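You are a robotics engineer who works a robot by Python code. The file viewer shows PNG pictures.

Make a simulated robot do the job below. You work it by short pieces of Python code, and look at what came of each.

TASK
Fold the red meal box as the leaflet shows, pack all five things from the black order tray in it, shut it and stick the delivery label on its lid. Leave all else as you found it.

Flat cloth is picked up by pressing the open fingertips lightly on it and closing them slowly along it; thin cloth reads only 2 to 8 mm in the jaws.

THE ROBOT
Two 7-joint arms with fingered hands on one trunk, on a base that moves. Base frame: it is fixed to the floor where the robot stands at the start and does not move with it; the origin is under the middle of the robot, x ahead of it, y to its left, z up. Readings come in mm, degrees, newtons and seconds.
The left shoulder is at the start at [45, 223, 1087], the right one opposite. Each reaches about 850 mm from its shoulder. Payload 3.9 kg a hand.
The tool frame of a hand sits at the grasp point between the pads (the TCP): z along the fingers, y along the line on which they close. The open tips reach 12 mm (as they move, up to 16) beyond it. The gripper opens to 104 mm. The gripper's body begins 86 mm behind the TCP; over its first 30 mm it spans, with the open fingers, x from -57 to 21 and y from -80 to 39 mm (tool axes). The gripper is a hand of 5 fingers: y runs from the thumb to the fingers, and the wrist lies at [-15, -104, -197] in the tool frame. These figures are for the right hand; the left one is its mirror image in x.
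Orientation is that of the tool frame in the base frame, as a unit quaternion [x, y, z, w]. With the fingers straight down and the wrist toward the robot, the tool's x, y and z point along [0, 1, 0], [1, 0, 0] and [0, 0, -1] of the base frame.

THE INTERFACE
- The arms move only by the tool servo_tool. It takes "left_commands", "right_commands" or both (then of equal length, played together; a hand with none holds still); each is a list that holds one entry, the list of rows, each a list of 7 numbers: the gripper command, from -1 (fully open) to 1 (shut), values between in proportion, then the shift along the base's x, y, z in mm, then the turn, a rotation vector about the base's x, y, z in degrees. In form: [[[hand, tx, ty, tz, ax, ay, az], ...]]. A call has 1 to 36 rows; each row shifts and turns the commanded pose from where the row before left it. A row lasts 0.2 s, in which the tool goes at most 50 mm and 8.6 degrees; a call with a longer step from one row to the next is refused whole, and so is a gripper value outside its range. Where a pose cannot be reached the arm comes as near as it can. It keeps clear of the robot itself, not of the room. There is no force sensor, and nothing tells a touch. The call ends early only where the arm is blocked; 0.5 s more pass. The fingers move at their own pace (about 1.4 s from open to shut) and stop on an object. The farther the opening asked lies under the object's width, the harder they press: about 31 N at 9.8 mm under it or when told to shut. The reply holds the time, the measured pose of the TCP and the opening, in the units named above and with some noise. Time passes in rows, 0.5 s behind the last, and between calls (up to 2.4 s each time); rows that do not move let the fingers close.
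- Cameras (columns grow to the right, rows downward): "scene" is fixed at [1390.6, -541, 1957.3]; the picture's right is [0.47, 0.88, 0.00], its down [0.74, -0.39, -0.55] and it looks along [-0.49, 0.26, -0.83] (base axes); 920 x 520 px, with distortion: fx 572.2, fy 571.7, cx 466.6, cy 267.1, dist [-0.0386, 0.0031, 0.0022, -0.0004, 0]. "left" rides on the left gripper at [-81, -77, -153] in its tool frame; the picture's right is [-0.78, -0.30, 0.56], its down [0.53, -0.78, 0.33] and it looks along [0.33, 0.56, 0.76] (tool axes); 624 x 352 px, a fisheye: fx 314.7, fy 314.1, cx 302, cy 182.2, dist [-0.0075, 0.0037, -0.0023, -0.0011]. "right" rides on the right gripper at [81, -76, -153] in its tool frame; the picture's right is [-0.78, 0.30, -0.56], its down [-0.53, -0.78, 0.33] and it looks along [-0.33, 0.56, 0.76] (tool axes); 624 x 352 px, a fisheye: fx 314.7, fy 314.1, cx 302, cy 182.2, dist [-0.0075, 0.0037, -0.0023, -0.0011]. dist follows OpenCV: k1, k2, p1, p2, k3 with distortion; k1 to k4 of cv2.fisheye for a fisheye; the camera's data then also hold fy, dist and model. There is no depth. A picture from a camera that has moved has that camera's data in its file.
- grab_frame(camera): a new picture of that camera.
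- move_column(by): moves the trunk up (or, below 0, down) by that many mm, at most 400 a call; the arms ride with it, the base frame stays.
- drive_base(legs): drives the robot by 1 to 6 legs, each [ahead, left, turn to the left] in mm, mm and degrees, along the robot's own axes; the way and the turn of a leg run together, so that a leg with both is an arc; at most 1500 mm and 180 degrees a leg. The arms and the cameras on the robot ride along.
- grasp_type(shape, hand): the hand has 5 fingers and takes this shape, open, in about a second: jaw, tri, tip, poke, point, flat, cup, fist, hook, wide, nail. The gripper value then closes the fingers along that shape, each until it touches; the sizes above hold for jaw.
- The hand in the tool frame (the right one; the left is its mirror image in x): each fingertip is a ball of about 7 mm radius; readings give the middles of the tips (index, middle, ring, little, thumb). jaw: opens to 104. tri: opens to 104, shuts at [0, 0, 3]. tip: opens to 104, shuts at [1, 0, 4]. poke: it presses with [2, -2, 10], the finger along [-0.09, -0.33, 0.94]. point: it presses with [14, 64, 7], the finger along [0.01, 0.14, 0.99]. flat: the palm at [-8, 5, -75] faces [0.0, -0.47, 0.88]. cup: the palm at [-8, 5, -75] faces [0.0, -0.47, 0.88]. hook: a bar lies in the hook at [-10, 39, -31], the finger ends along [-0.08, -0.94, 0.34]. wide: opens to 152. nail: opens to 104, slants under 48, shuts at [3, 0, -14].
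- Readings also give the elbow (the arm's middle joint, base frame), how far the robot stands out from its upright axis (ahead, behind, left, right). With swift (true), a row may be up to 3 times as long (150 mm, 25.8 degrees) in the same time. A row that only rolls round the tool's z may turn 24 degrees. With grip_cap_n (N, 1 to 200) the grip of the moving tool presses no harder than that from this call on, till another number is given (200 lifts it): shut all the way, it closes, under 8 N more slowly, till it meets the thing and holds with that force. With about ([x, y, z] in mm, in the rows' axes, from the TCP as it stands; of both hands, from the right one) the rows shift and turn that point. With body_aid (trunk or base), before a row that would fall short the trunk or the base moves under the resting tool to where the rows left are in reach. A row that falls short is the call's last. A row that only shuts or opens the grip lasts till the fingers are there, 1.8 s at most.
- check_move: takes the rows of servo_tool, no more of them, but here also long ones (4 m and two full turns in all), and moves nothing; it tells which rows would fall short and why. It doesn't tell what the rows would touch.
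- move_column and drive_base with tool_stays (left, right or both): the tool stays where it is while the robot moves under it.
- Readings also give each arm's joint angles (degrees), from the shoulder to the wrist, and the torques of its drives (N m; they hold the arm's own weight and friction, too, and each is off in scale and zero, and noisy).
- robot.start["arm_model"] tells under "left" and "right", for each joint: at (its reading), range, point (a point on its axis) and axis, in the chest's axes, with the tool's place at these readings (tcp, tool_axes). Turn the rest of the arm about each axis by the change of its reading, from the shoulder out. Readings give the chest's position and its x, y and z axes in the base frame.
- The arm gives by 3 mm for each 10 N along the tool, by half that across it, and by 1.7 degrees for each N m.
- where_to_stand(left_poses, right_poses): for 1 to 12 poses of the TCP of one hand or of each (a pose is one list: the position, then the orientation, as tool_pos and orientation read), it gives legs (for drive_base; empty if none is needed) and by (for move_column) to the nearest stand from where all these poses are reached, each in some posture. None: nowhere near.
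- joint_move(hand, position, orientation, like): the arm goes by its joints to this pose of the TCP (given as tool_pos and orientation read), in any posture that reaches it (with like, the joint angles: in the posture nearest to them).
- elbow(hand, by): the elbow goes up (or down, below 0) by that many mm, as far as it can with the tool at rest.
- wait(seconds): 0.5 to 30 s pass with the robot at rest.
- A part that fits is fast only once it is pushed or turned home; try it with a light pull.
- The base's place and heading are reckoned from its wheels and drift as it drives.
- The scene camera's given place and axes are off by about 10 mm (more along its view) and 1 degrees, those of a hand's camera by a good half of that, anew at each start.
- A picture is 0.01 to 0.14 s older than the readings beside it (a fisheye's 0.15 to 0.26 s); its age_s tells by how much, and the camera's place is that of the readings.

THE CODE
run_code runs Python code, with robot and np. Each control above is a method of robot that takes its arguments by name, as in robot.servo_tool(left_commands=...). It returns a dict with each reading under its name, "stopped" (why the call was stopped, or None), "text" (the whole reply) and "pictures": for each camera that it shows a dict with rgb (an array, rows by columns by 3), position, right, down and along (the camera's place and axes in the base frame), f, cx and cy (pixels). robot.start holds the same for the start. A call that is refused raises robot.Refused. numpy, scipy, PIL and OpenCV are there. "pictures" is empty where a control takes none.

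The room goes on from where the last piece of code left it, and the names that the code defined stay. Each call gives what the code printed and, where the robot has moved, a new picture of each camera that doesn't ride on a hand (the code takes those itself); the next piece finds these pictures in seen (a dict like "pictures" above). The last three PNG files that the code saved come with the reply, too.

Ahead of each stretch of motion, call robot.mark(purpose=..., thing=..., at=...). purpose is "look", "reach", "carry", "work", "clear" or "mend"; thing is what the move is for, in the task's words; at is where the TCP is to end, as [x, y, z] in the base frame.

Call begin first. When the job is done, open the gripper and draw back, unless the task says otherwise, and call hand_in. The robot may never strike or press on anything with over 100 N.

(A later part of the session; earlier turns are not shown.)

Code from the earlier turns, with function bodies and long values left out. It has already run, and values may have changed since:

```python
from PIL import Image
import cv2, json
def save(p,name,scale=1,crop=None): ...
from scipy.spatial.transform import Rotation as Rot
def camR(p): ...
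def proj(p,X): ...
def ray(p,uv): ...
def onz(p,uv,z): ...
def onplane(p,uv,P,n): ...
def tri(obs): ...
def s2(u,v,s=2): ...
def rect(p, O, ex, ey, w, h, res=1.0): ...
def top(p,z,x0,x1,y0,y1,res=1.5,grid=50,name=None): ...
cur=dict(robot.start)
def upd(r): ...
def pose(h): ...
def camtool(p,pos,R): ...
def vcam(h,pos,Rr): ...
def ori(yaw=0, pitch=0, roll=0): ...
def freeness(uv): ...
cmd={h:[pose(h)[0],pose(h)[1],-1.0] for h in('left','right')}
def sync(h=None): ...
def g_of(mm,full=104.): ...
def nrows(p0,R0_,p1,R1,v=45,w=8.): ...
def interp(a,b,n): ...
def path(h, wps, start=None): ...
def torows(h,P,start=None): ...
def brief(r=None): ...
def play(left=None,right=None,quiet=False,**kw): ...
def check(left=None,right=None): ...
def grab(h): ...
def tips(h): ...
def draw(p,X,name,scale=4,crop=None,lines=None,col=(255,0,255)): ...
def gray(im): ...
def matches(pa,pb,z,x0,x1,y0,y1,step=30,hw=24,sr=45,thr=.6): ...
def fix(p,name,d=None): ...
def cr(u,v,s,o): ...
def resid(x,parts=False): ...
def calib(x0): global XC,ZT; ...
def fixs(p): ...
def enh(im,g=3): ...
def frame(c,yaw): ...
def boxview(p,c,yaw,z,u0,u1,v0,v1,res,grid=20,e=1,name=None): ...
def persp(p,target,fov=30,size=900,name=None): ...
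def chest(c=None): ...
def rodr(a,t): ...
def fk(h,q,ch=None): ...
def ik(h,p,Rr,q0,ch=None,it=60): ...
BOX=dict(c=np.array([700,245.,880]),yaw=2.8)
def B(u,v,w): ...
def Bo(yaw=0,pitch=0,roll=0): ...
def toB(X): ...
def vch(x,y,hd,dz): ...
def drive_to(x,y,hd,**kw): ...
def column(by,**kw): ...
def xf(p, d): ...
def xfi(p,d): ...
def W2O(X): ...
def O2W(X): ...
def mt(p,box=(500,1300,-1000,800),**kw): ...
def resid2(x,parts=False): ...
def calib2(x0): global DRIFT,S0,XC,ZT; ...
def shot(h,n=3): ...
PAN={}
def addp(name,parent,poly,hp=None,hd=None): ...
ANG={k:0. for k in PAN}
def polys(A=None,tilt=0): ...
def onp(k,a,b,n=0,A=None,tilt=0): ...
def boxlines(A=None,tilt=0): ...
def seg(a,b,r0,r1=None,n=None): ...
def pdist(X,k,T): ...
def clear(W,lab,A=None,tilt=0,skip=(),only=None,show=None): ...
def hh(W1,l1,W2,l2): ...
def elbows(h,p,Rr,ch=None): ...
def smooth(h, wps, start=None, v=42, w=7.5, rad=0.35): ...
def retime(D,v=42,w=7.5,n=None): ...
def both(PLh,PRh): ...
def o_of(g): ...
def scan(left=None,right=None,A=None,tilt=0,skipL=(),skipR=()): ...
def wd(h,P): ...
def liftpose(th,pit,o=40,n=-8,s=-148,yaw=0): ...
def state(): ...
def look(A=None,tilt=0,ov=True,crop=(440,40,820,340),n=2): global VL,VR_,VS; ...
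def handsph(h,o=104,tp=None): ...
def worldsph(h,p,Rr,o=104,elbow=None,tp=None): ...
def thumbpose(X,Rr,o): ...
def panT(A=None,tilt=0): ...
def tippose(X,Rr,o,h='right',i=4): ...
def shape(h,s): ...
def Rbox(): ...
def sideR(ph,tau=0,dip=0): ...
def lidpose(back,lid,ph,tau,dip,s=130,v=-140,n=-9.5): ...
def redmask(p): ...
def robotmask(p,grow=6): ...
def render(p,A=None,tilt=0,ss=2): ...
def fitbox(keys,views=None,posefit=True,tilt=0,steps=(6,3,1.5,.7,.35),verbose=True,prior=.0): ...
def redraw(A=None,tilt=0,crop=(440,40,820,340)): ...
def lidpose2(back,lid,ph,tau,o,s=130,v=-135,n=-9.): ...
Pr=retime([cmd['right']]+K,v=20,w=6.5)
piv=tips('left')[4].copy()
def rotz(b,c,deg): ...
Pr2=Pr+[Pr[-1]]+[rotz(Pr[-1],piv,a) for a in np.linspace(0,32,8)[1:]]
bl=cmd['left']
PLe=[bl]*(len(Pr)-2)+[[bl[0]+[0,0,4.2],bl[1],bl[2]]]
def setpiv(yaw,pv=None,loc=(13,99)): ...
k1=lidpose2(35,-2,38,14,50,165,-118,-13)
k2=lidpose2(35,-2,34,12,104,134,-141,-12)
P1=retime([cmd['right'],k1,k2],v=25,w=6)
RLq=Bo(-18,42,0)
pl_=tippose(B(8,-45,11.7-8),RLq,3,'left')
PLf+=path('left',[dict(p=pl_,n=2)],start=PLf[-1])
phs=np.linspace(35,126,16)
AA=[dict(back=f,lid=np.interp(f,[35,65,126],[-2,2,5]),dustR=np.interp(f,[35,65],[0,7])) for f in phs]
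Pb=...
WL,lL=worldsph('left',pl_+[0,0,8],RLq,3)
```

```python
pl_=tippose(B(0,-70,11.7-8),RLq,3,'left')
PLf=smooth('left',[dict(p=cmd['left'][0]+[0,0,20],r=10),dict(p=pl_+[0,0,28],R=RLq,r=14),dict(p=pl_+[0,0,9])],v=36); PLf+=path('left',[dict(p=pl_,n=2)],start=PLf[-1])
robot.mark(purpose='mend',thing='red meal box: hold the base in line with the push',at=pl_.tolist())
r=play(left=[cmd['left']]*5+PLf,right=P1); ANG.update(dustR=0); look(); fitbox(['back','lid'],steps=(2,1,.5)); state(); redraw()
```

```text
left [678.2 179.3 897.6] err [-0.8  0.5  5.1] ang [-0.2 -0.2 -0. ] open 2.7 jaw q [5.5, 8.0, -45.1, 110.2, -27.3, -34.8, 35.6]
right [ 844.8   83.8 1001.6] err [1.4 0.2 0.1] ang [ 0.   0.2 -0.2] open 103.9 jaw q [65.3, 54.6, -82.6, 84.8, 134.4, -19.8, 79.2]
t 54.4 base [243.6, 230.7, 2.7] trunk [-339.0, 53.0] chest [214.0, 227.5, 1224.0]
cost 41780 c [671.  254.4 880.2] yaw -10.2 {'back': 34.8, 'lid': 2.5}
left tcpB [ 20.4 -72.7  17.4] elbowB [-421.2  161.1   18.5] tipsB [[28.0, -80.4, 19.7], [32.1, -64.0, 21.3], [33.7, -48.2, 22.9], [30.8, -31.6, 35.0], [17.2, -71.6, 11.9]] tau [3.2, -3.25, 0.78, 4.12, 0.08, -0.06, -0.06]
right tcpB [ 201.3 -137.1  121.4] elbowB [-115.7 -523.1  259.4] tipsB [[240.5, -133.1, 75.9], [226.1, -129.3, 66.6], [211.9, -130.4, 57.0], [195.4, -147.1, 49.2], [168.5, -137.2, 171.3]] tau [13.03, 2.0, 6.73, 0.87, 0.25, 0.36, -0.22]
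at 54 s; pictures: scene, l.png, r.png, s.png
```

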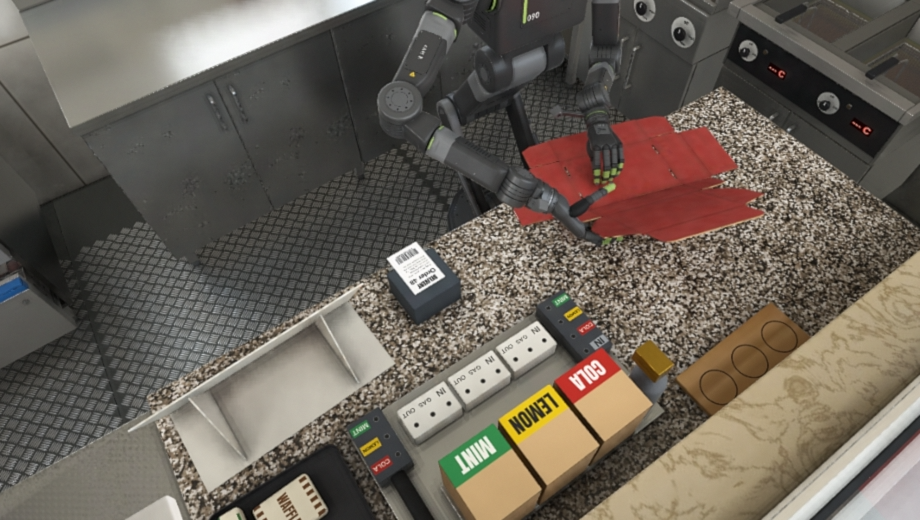

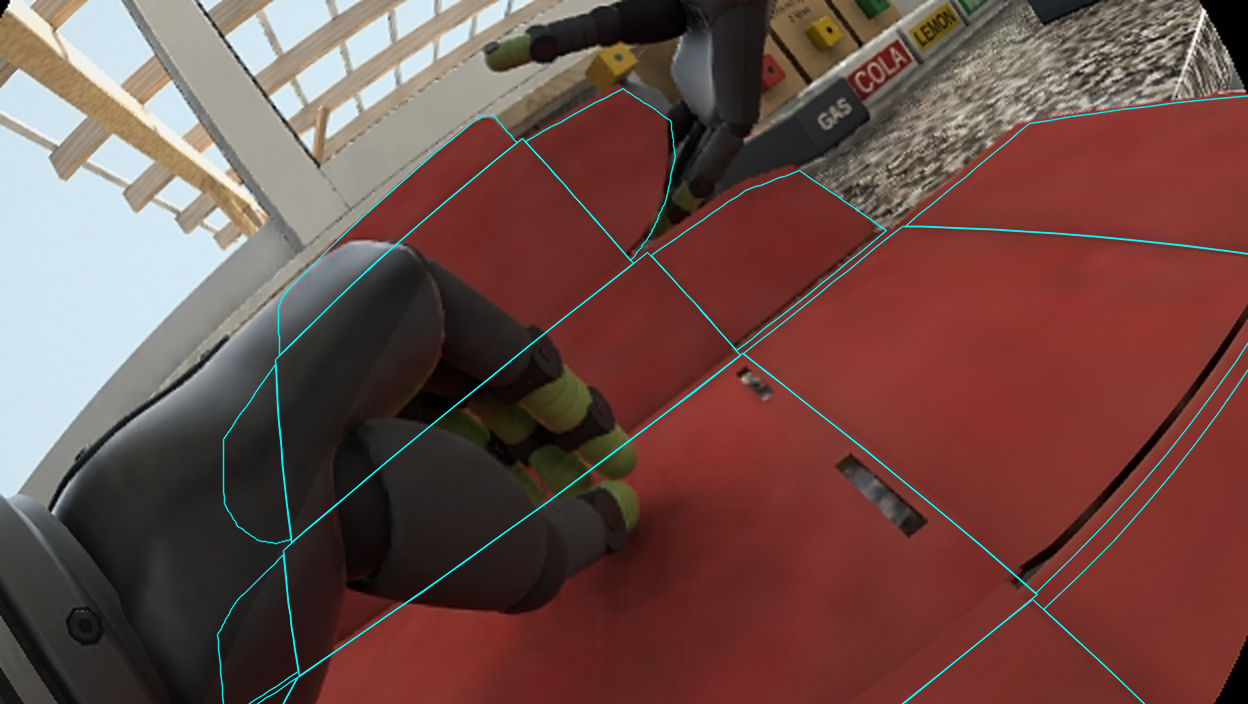

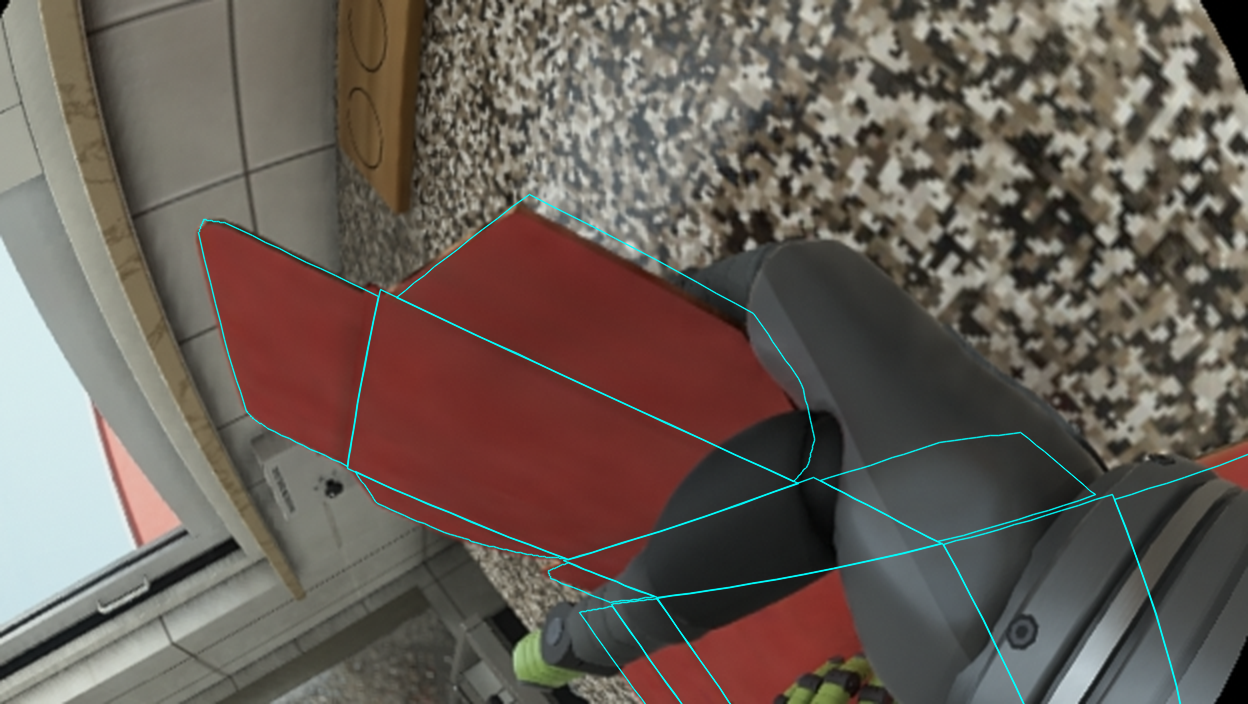

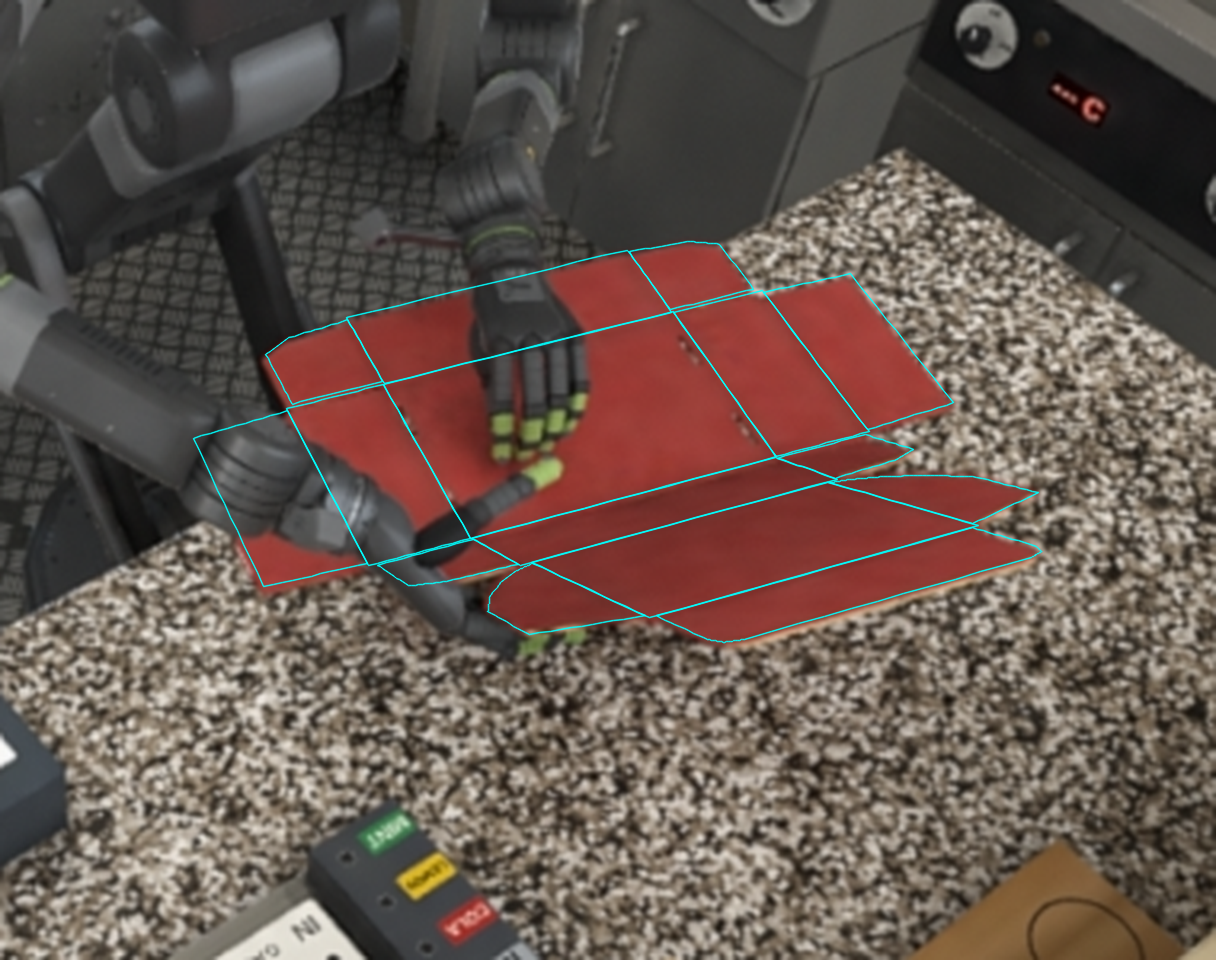

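```python
def clipz(c,zmin=8):
    out=[]
    for i in range(len(c)):
        a,b=c[i],c[(i+1)%len(c)]
        if a[2]>=zmin: out.append(a)
        if (a[2]>=zmin)!=(b[2]>=zmin): out.append(a+(b-a)*(zmin-a[2])/(b[2]-a[2]))
    return np.array(out)
def render(p,A=None,tilt=0,ss=2):
    H,Wd=p['rgb'].shape[:2]; m=np.zeros((H*ss,Wd*ss),np.uint8); T=panT(A,tilt); M=camR(p)
    for k in PAN:
        for dz in(-1.3,1.3):
            X=(PAN[k]['poly']+[0,0,dz])@T[k][0].T+T[k][1]
            if p['model']=='fisheye':
                c=clipz((X-p['position'])@M.T)
                if len(c)<3: continue
                c=c/np.linalg.norm(c,axis=1)[:,None]; Q=np.roll(c,-1,0); t=(np.arange(8)/8)[None,:,None]
                c=(c[:,None]*(1-t)+Q[:,None]*t).reshape(-1,3); r=np.hypot(c[:,0],c[:,1]); th=np.arctan2(r,c[:,2])
                td=np.where(th<1.2,th*(1-.0075*th**2+.0037*th**4-.0023*th**6-.0011*th**8),th-.0176)
                uv=np.c_[p['f']*c[:,0]/r*td+p['cx'],p['fy']*c[:,1]/r*td+p['cy']]
            else: uv=proj(p,X)
            cv2.fillPoly(m,[np.round(((uv+.5)*ss-.5)*16).astype(np.int32)],255,cv2.LINE_8,4)
    return cv2.resize(m,(Wd,H),interpolation=cv2.INTER_AREA).astype(np.float32)/255
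PAN['dustL']['poly']=np.array([(170,123,0),(174,138,0),(186,157,0),(212,180,0),(243,194,0),(308,194,0),(331,123,0)],float); PAN['dustR']['poly']=PAN['dustL']['poly']*[1,-1,1]
fitbox(['back','lid','dustR'],steps=(2,1,.5))
def resview():
    ims=[]
    for p in(VL,VR_,VS):
        ok=1.-robotmask(p); a=render(p); b=redmask(p); im=np.stack([b,a,a*0+(1-ok)*.6],-1)
        ims.append(cv2.resize((im*255).astype(np.uint8),(624,352)) if p is not VS else (im[:352,250:874]*255).astype(np.uint8))
    Image.fromarray(np.concatenate([np.concatenate(ims[:2],1),np.concatenate([ims[2],ims[2]*0],1)],0)).save('a.png')
resview()
print(toB(onz(VL,[s2(845,460),s2(918,529),s2(742,372),s2(768,396)],883)))
```

```text
cost 40884 c [672.  253.4 880.2] yaw -9.8 {'back': 34.8, 'lid': 2.5, 'dustR': 5.4}
[[ -25.4 -126.9    2.8]
 [ -60.  -126.4    2.8]
 [  64.  -126.7    2.8]
 [  32.  -126.2    2.8]]
at 54 s; pictures: a.png
```

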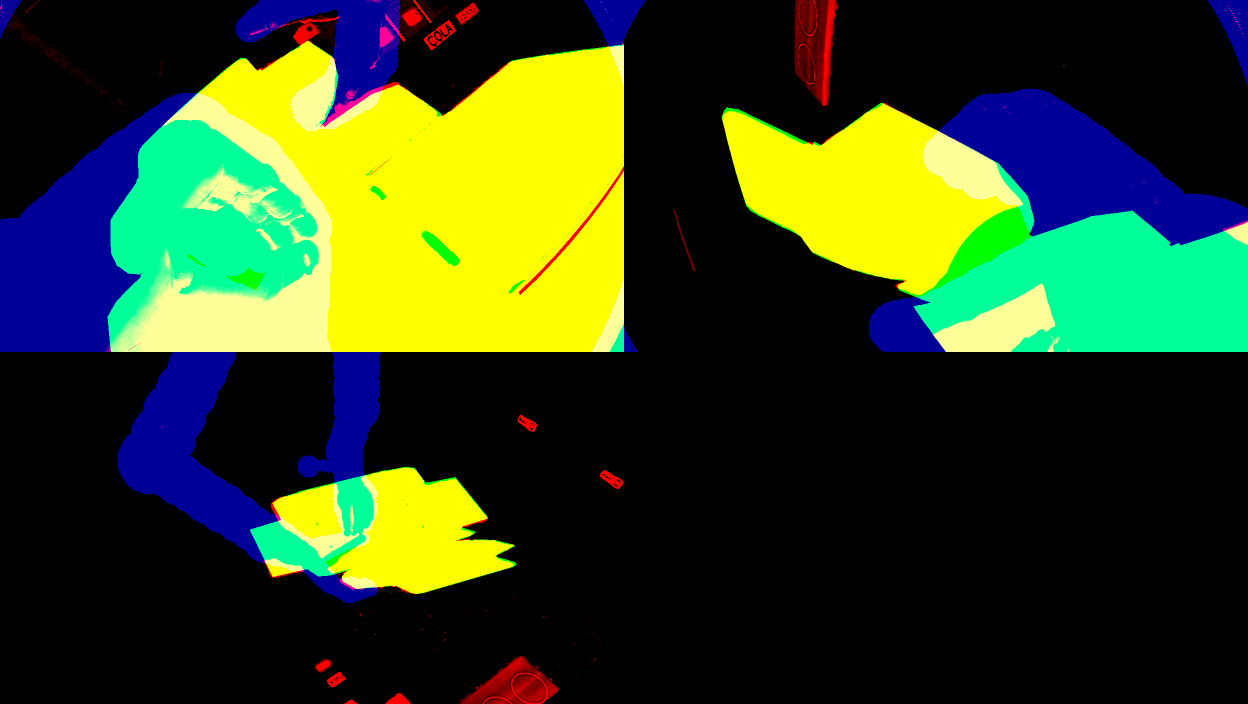

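```python
_hs=handsph
def handsph(h,o=104,tp=None):
    S_,lab=_hs(h,o,tp); x=seg([6,-45,-66],[6,-27,-100],13,19)
    if h=='left': x[:,0]*=-1
    return np.r_[S_,x],np.r_[lab,['thumb']*len(x)]
BOX['c']=B(2.3,0,0)
th0=cmd['left'][0]+cmd['left'][1].apply([0,-9.5,3]); tha=tips('left')[4]
for yw_,pt_ in((-15,42),(0,42),(0,48),(10,48),(0,52)):
    Rr=Bo(yw_,pt_); WL,lL=worldsph('left',tha-Rr.apply([0,-8,3]),Rr,3)
    print(yw_,pt_,[clear(WL,lL,dict(back=f,lid=5),only=['back','lid'])[0] for f in(115,120,125)],clear(WL,lL,only=['base','front'],show=3))
```

```text
-15 42 [12.4, 4.3, -3.9] [(1.4, 'tip4', 'base'), (2.8, 'thumb', 'base'), (12.7, 'tip0', 'base')]
0 42 [16.8, 8.6, 0.4] [(1.4, 'tip4', 'base'), (2.8, 'thumb', 'base'), (12.7, 'tip0', 'base')]
0 48 [21.9, 13.4, 4.8] [(1.3, 'tip4', 'base'), (1.9, 'thumb', 'base'), (14.0, 'tip0', 'base')]
10 48 [22.2, 13.8, 5.3] [(1.3, 'tip4', 'base'), (1.9, 'thumb', 'base'), (14.0, 'tip0', 'base')]
0 52 [25.6, 16.8, 8.0] [(1.2, 'tip4', 'base'), (1.4, 'thumb', 'base'), (14.3, 'thumb', 'front')]
at 54 s; pictures: none, as the robot has not moved
```

```python
RLq=Bo(-6,48,0); th1=th0+[0,0,-1.5]; bL=[th1-RLq.apply([0,-9.5,3]),RLq,cmd['left'][2]]
PLd=[[th1-b[1].apply([0,-9.5,3]),b[1],b[2]] for b in interp(cmd['left'],bL,3)]
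phs=np.linspace(35,123,16); AA=[dict(back=f,lid=np.interp(f,[35,65,126],[2,3,5]),dustR=np.interp(f,[35,65],[3,7])) for f in phs]
Pb=[lidpose2(a['back'],a['lid'],np.interp(a['back'],[35,60,126],[36,60,98]),np.interp(a['back'],[35,60,126],[10,9,-2]),104,np.interp(a['back'],[35,55],[140,128]),-137,np.interp(a['back'],[35,65,126],[-8.5,-6.5,-10])) for a in AA]
P=retime([cmd['right']]+Pb,v=20,w=7)
print(len(P),check(left=PLd,right=P).split('\n')[0])
robot.mark(purpose='work',thing='red meal box: raise the back wall',at=P[-1][0].tolist())
r=play(left=PLd,right=P); ANG.update(AA[-1]); look(); fitbox(['back','lid','dustR'],steps=(4,2,1,.5)); state(); redraw()
```

```text
13 every row is in reach
left [676.1 179.9 900.3] err [-2.3  0.1  8.9] ang [-0.4 -0.2 -0.1] open 3.4 jaw q [-4.6, -2.2, -39.4, 107.5, -50.8, -27.1, 44.5]
right [610.8 119.7 997.8] err [-1.5 -1.2  0.4] ang [ 0.1 -0.1 -0.4] open 103.0 jaw q [29.5, 70.7, -77.2, 124.4, 86.3, 34.0, 47.8]
t 57.6 base [243.5, 230.7, 2.7] trunk [-339.0, 53.0] chest [214.2, 228.3, 1223.4]
cost 37703 c [676.7 253.5 880.2] yaw -11.4 {'back': 125.0, 'lid': 1.9, 'dustR': 10.0}
left tcpB [ 13.9 -72.3  20.1] elbowB [-473.6   81.1   16.3] tipsB [[22.4, -78.6, 23.4], [23.5, -61.7, 24.8], [22.1, -45.8, 26.1], [15.2, -29.9, 37.3], [10.0, -71.3, 10.6]] tau [0.06, -3.03, -0.15, 1.51, 0.55, -0.95, -0.19]
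right tcpB [ -38.2 -144.2  117.6] elbowB [-217.5 -598.6  234.1] tipsB [[17.7, -138.9, 129.1], [22.2, -139.0, 113.5], [25.4, -143.7, 97.3], [24.7, -163.9, 80.8], [-97.5, -143.4, 111.1]] tau [4.83, 4.14, 4.27, 6.21, -1.0, 0.53, -0.16]
at 58 s; pictures: scene, l.png, r.png, s.png
```

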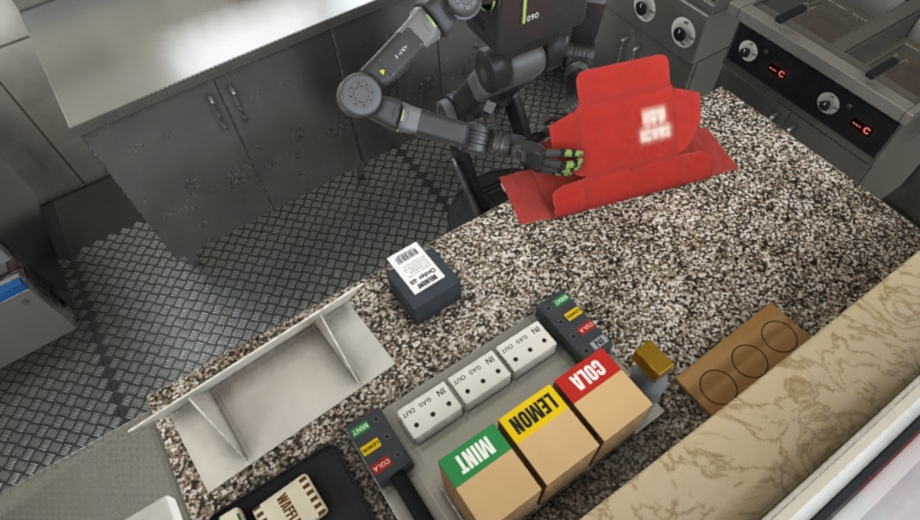

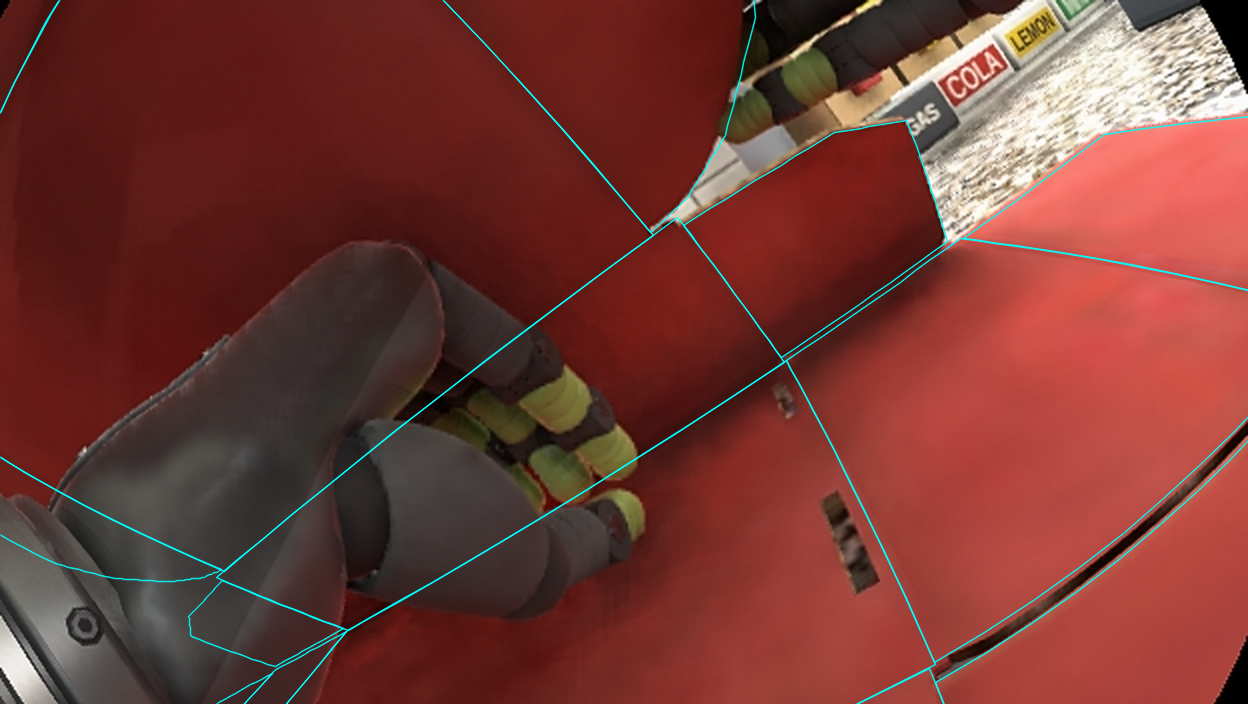

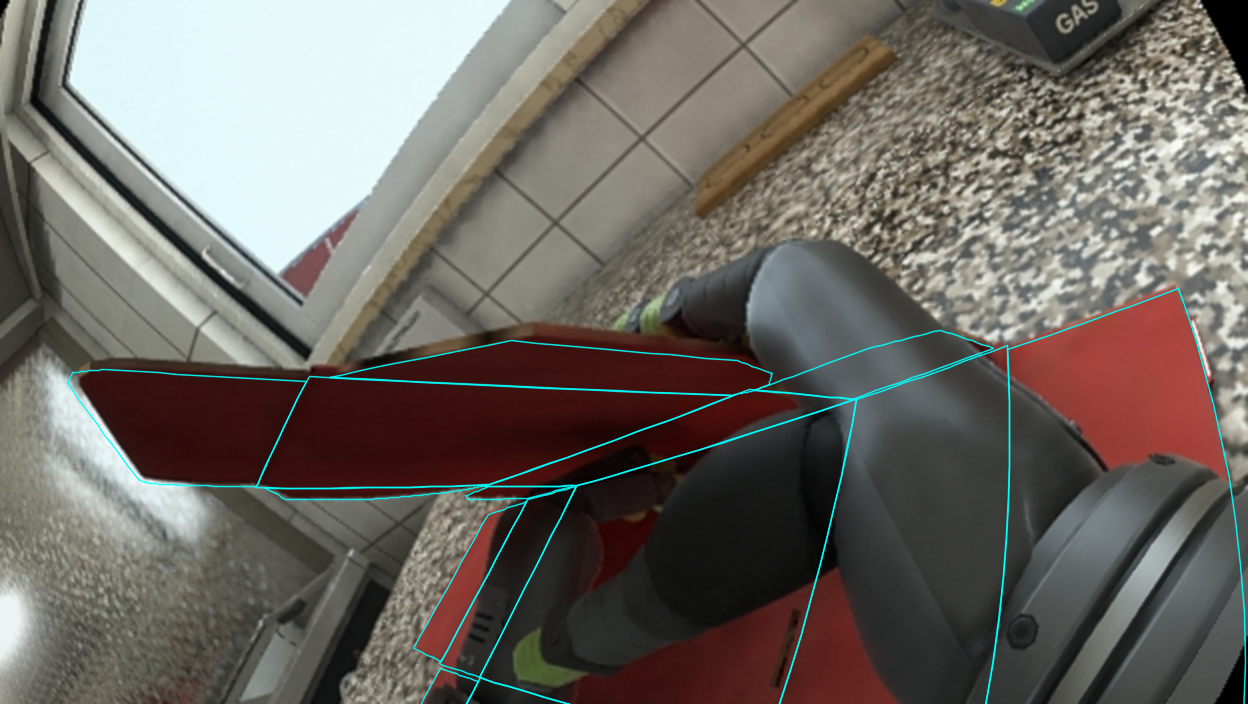

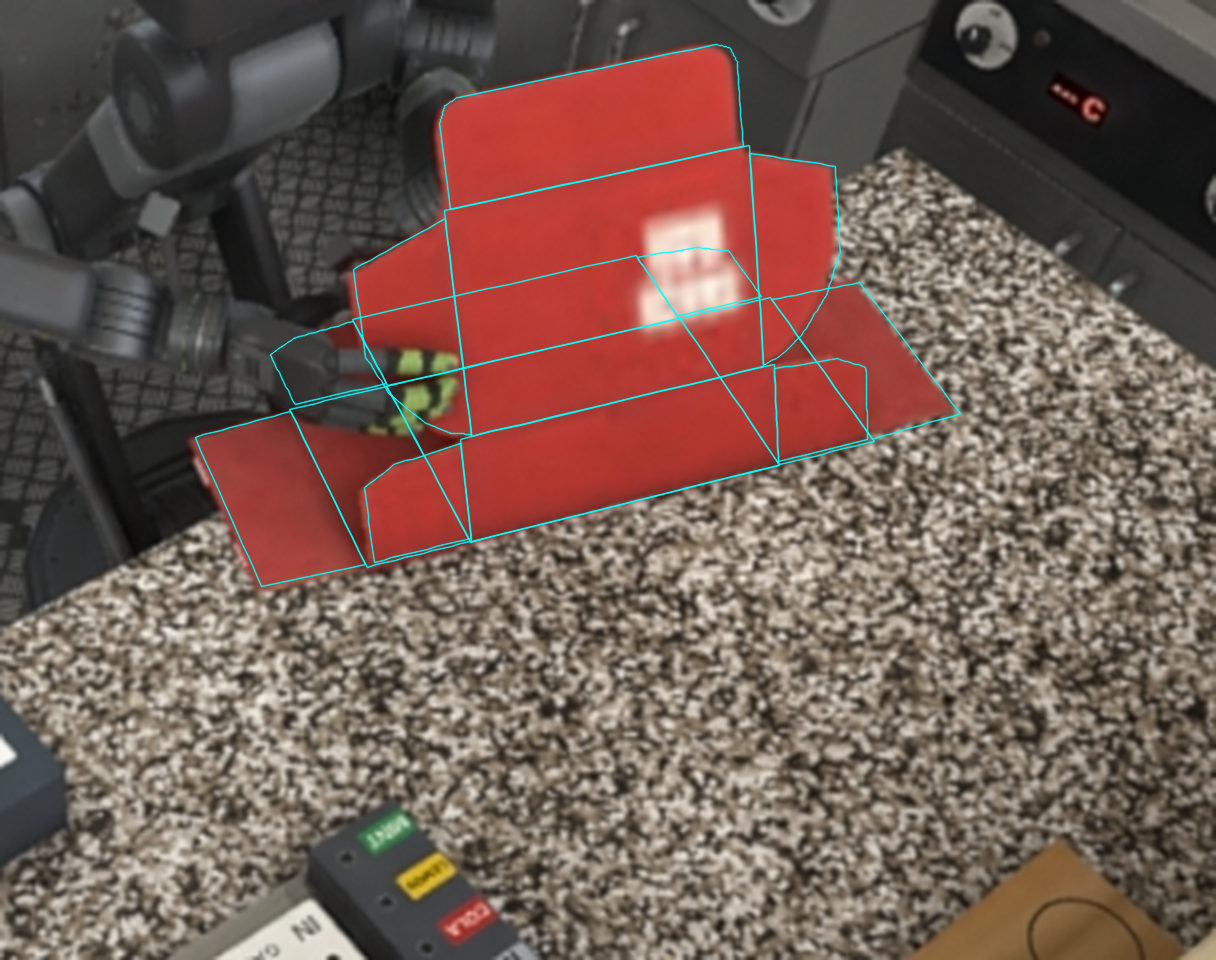

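```python
K=[lidpose2(f,2,ph,0,104,130,-140,-11) for f,ph in((110,94),(95,90),(80,86))]
P=retime([cmd['right']]+K,v=26,w=7)
robot.mark(purpose='clear',thing='red meal box: back wall',at=P[-1][0].tolist())
r=play(right=P); ANG.update(back=90,lid=0,dustR=2); look(); fitbox(['back','lid','dustR'],steps=(4,2,1,.5)); state(); redraw()
```

```text
left [675.5 180.3 899.7] err [-2.9  0.5  8.3] ang [-0.5 -0.  -0. ] open 4.4 jaw q [-4.6, -2.2, -39.4, 107.3, -50.9, -27.1, 44.5]
right [ 705.2   99.9 1025. ] err [-2.1 -0.6  1.5] ang [ 0.3  0.1 -0.3] open 104.1 jaw q [39.2, 68.0, -70.2, 115.7, 96.4, 18.0, 59.4]
t 59.1 base [243.5, 230.8, 2.7] trunk [-339.0, 53.0] chest [214.0, 228.6, 1223.4]
cost 41112 c [679.2 252.5 880.2] yaw -11.8 {'back': 96.2, 'lid': -10.5, 'dustR': 2.0}
left tcpB [ 11.1 -71.5  19.5] elbowB [-476.8   78.2   16.3] tipsB [[19.7, -77.6, 22.8], [20.6, -60.8, 24.2], [19.1, -44.9, 25.5], [12.1, -29.0, 36.6], [6.8, -71.0, 11.5]] tau [0.51, -3.17, 0.08, 1.89, 0.33, -0.76, -0.1]
right tcpB [  56.6 -144.1  144.8] elbowB [-190.9 -585.5  237.3] tipsB [[115.4, -140.8, 146.8], [115.3, -139.8, 129.8], [112.9, -144.1, 113.1], [109.6, -163.1, 97.7], [-2.9, -142.2, 149.4]] tau [7.22, 5.6, 6.26, 2.18, -0.43, 0.78, -0.18]
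at 59 s; pictures: scene, l.png, r.png, s.png
```

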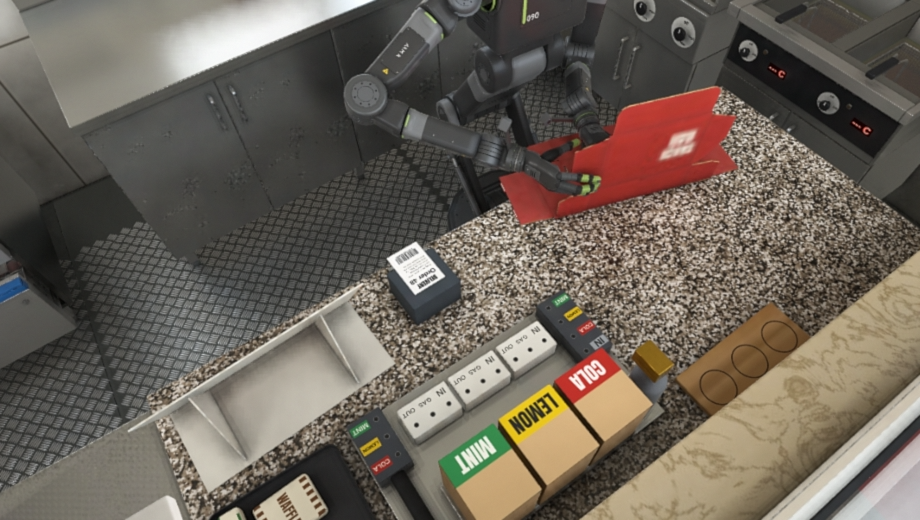

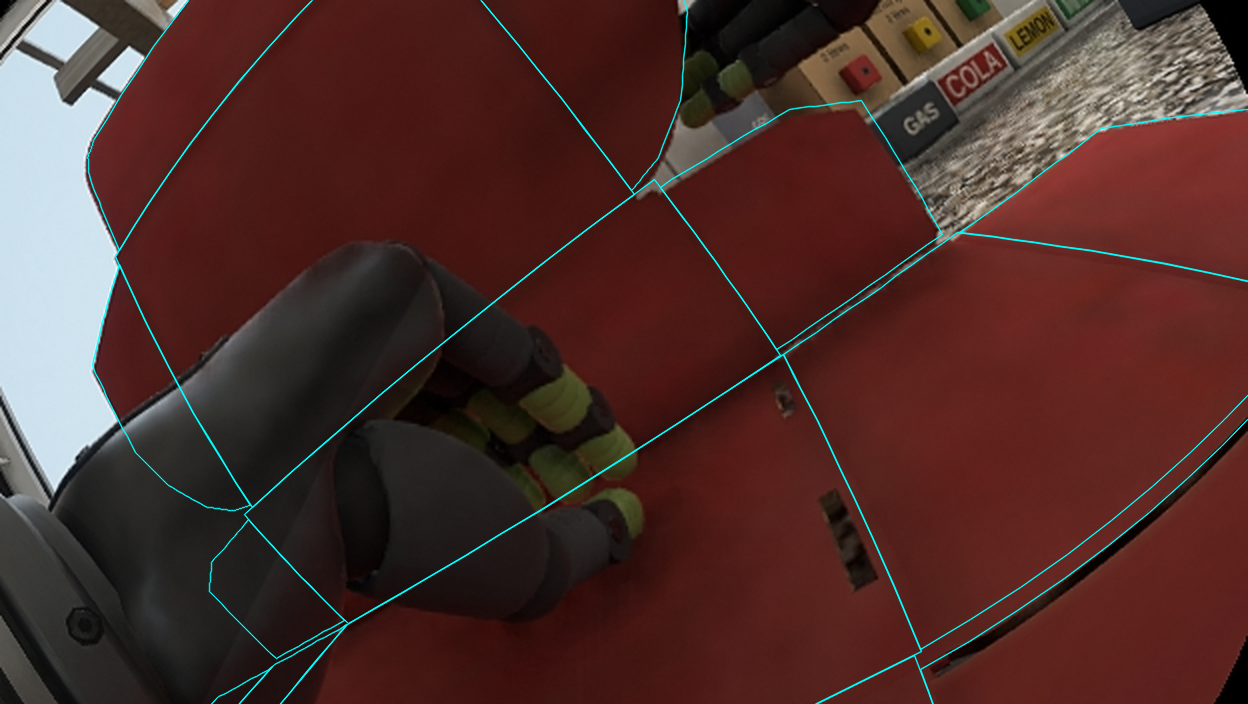

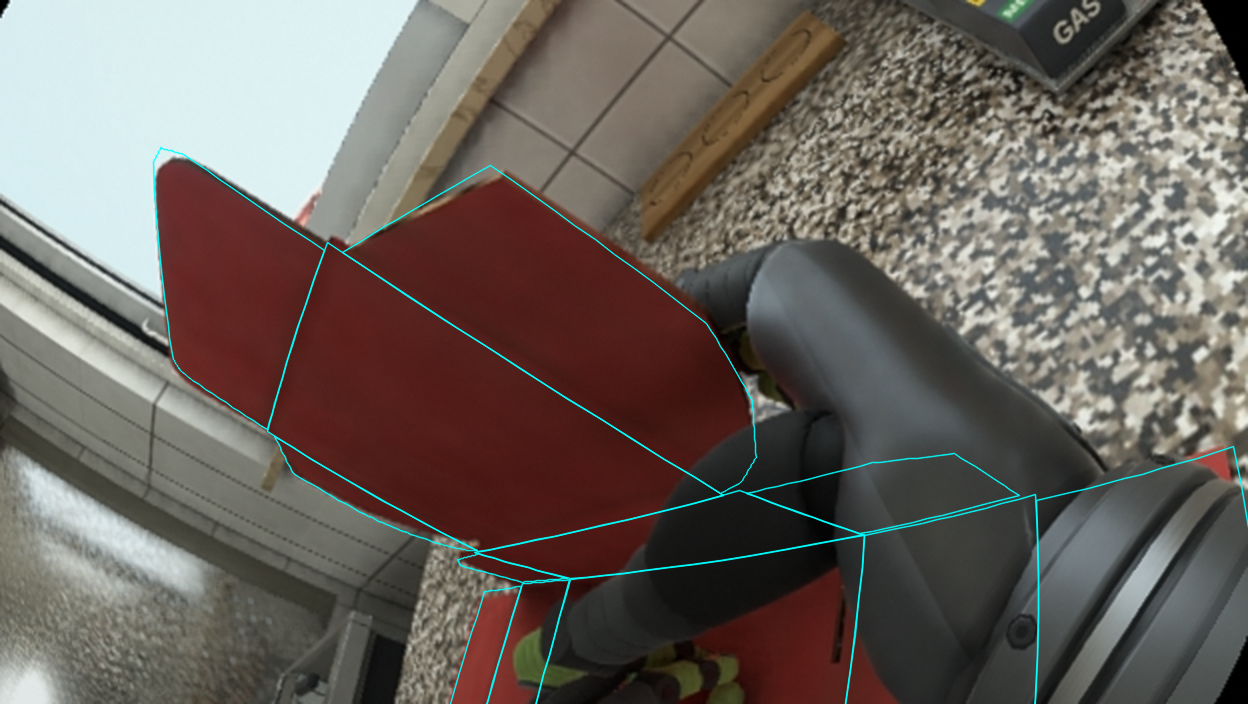

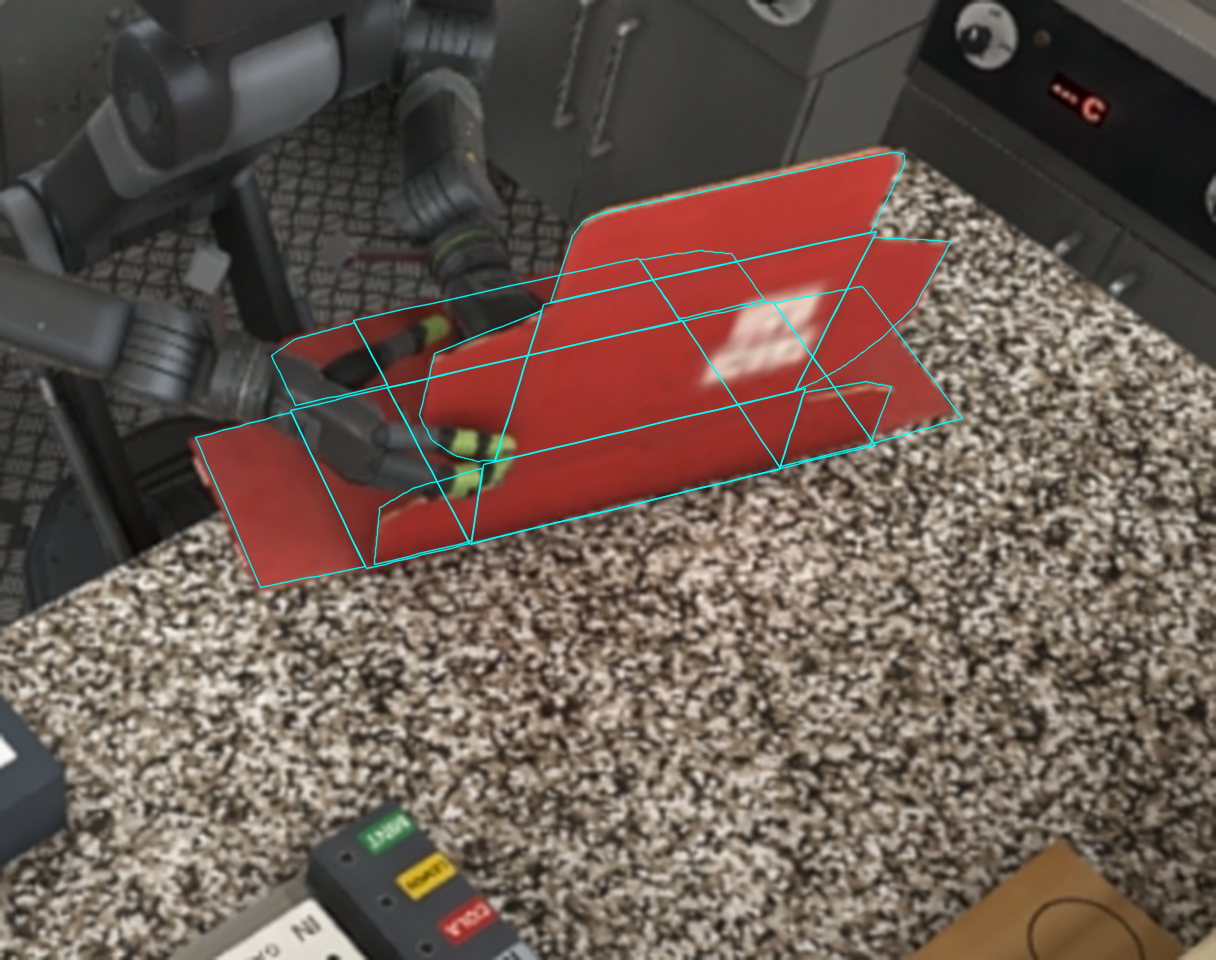

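```python
BOX['c'][:2]=[676.2,253.0]; BOX['yaw']=-11.3; ANG.update(back=88,lid=0,dustR=0)
look(n=3); fitbox(['back'],posefit=False,steps=(2,1,.5)); redraw()
```

```text
cost 42008 c [676.2 253.  880.2] yaw -11.3 {'back': 88.0}
at 59 s; pictures: l.png, r.png, s.png
```

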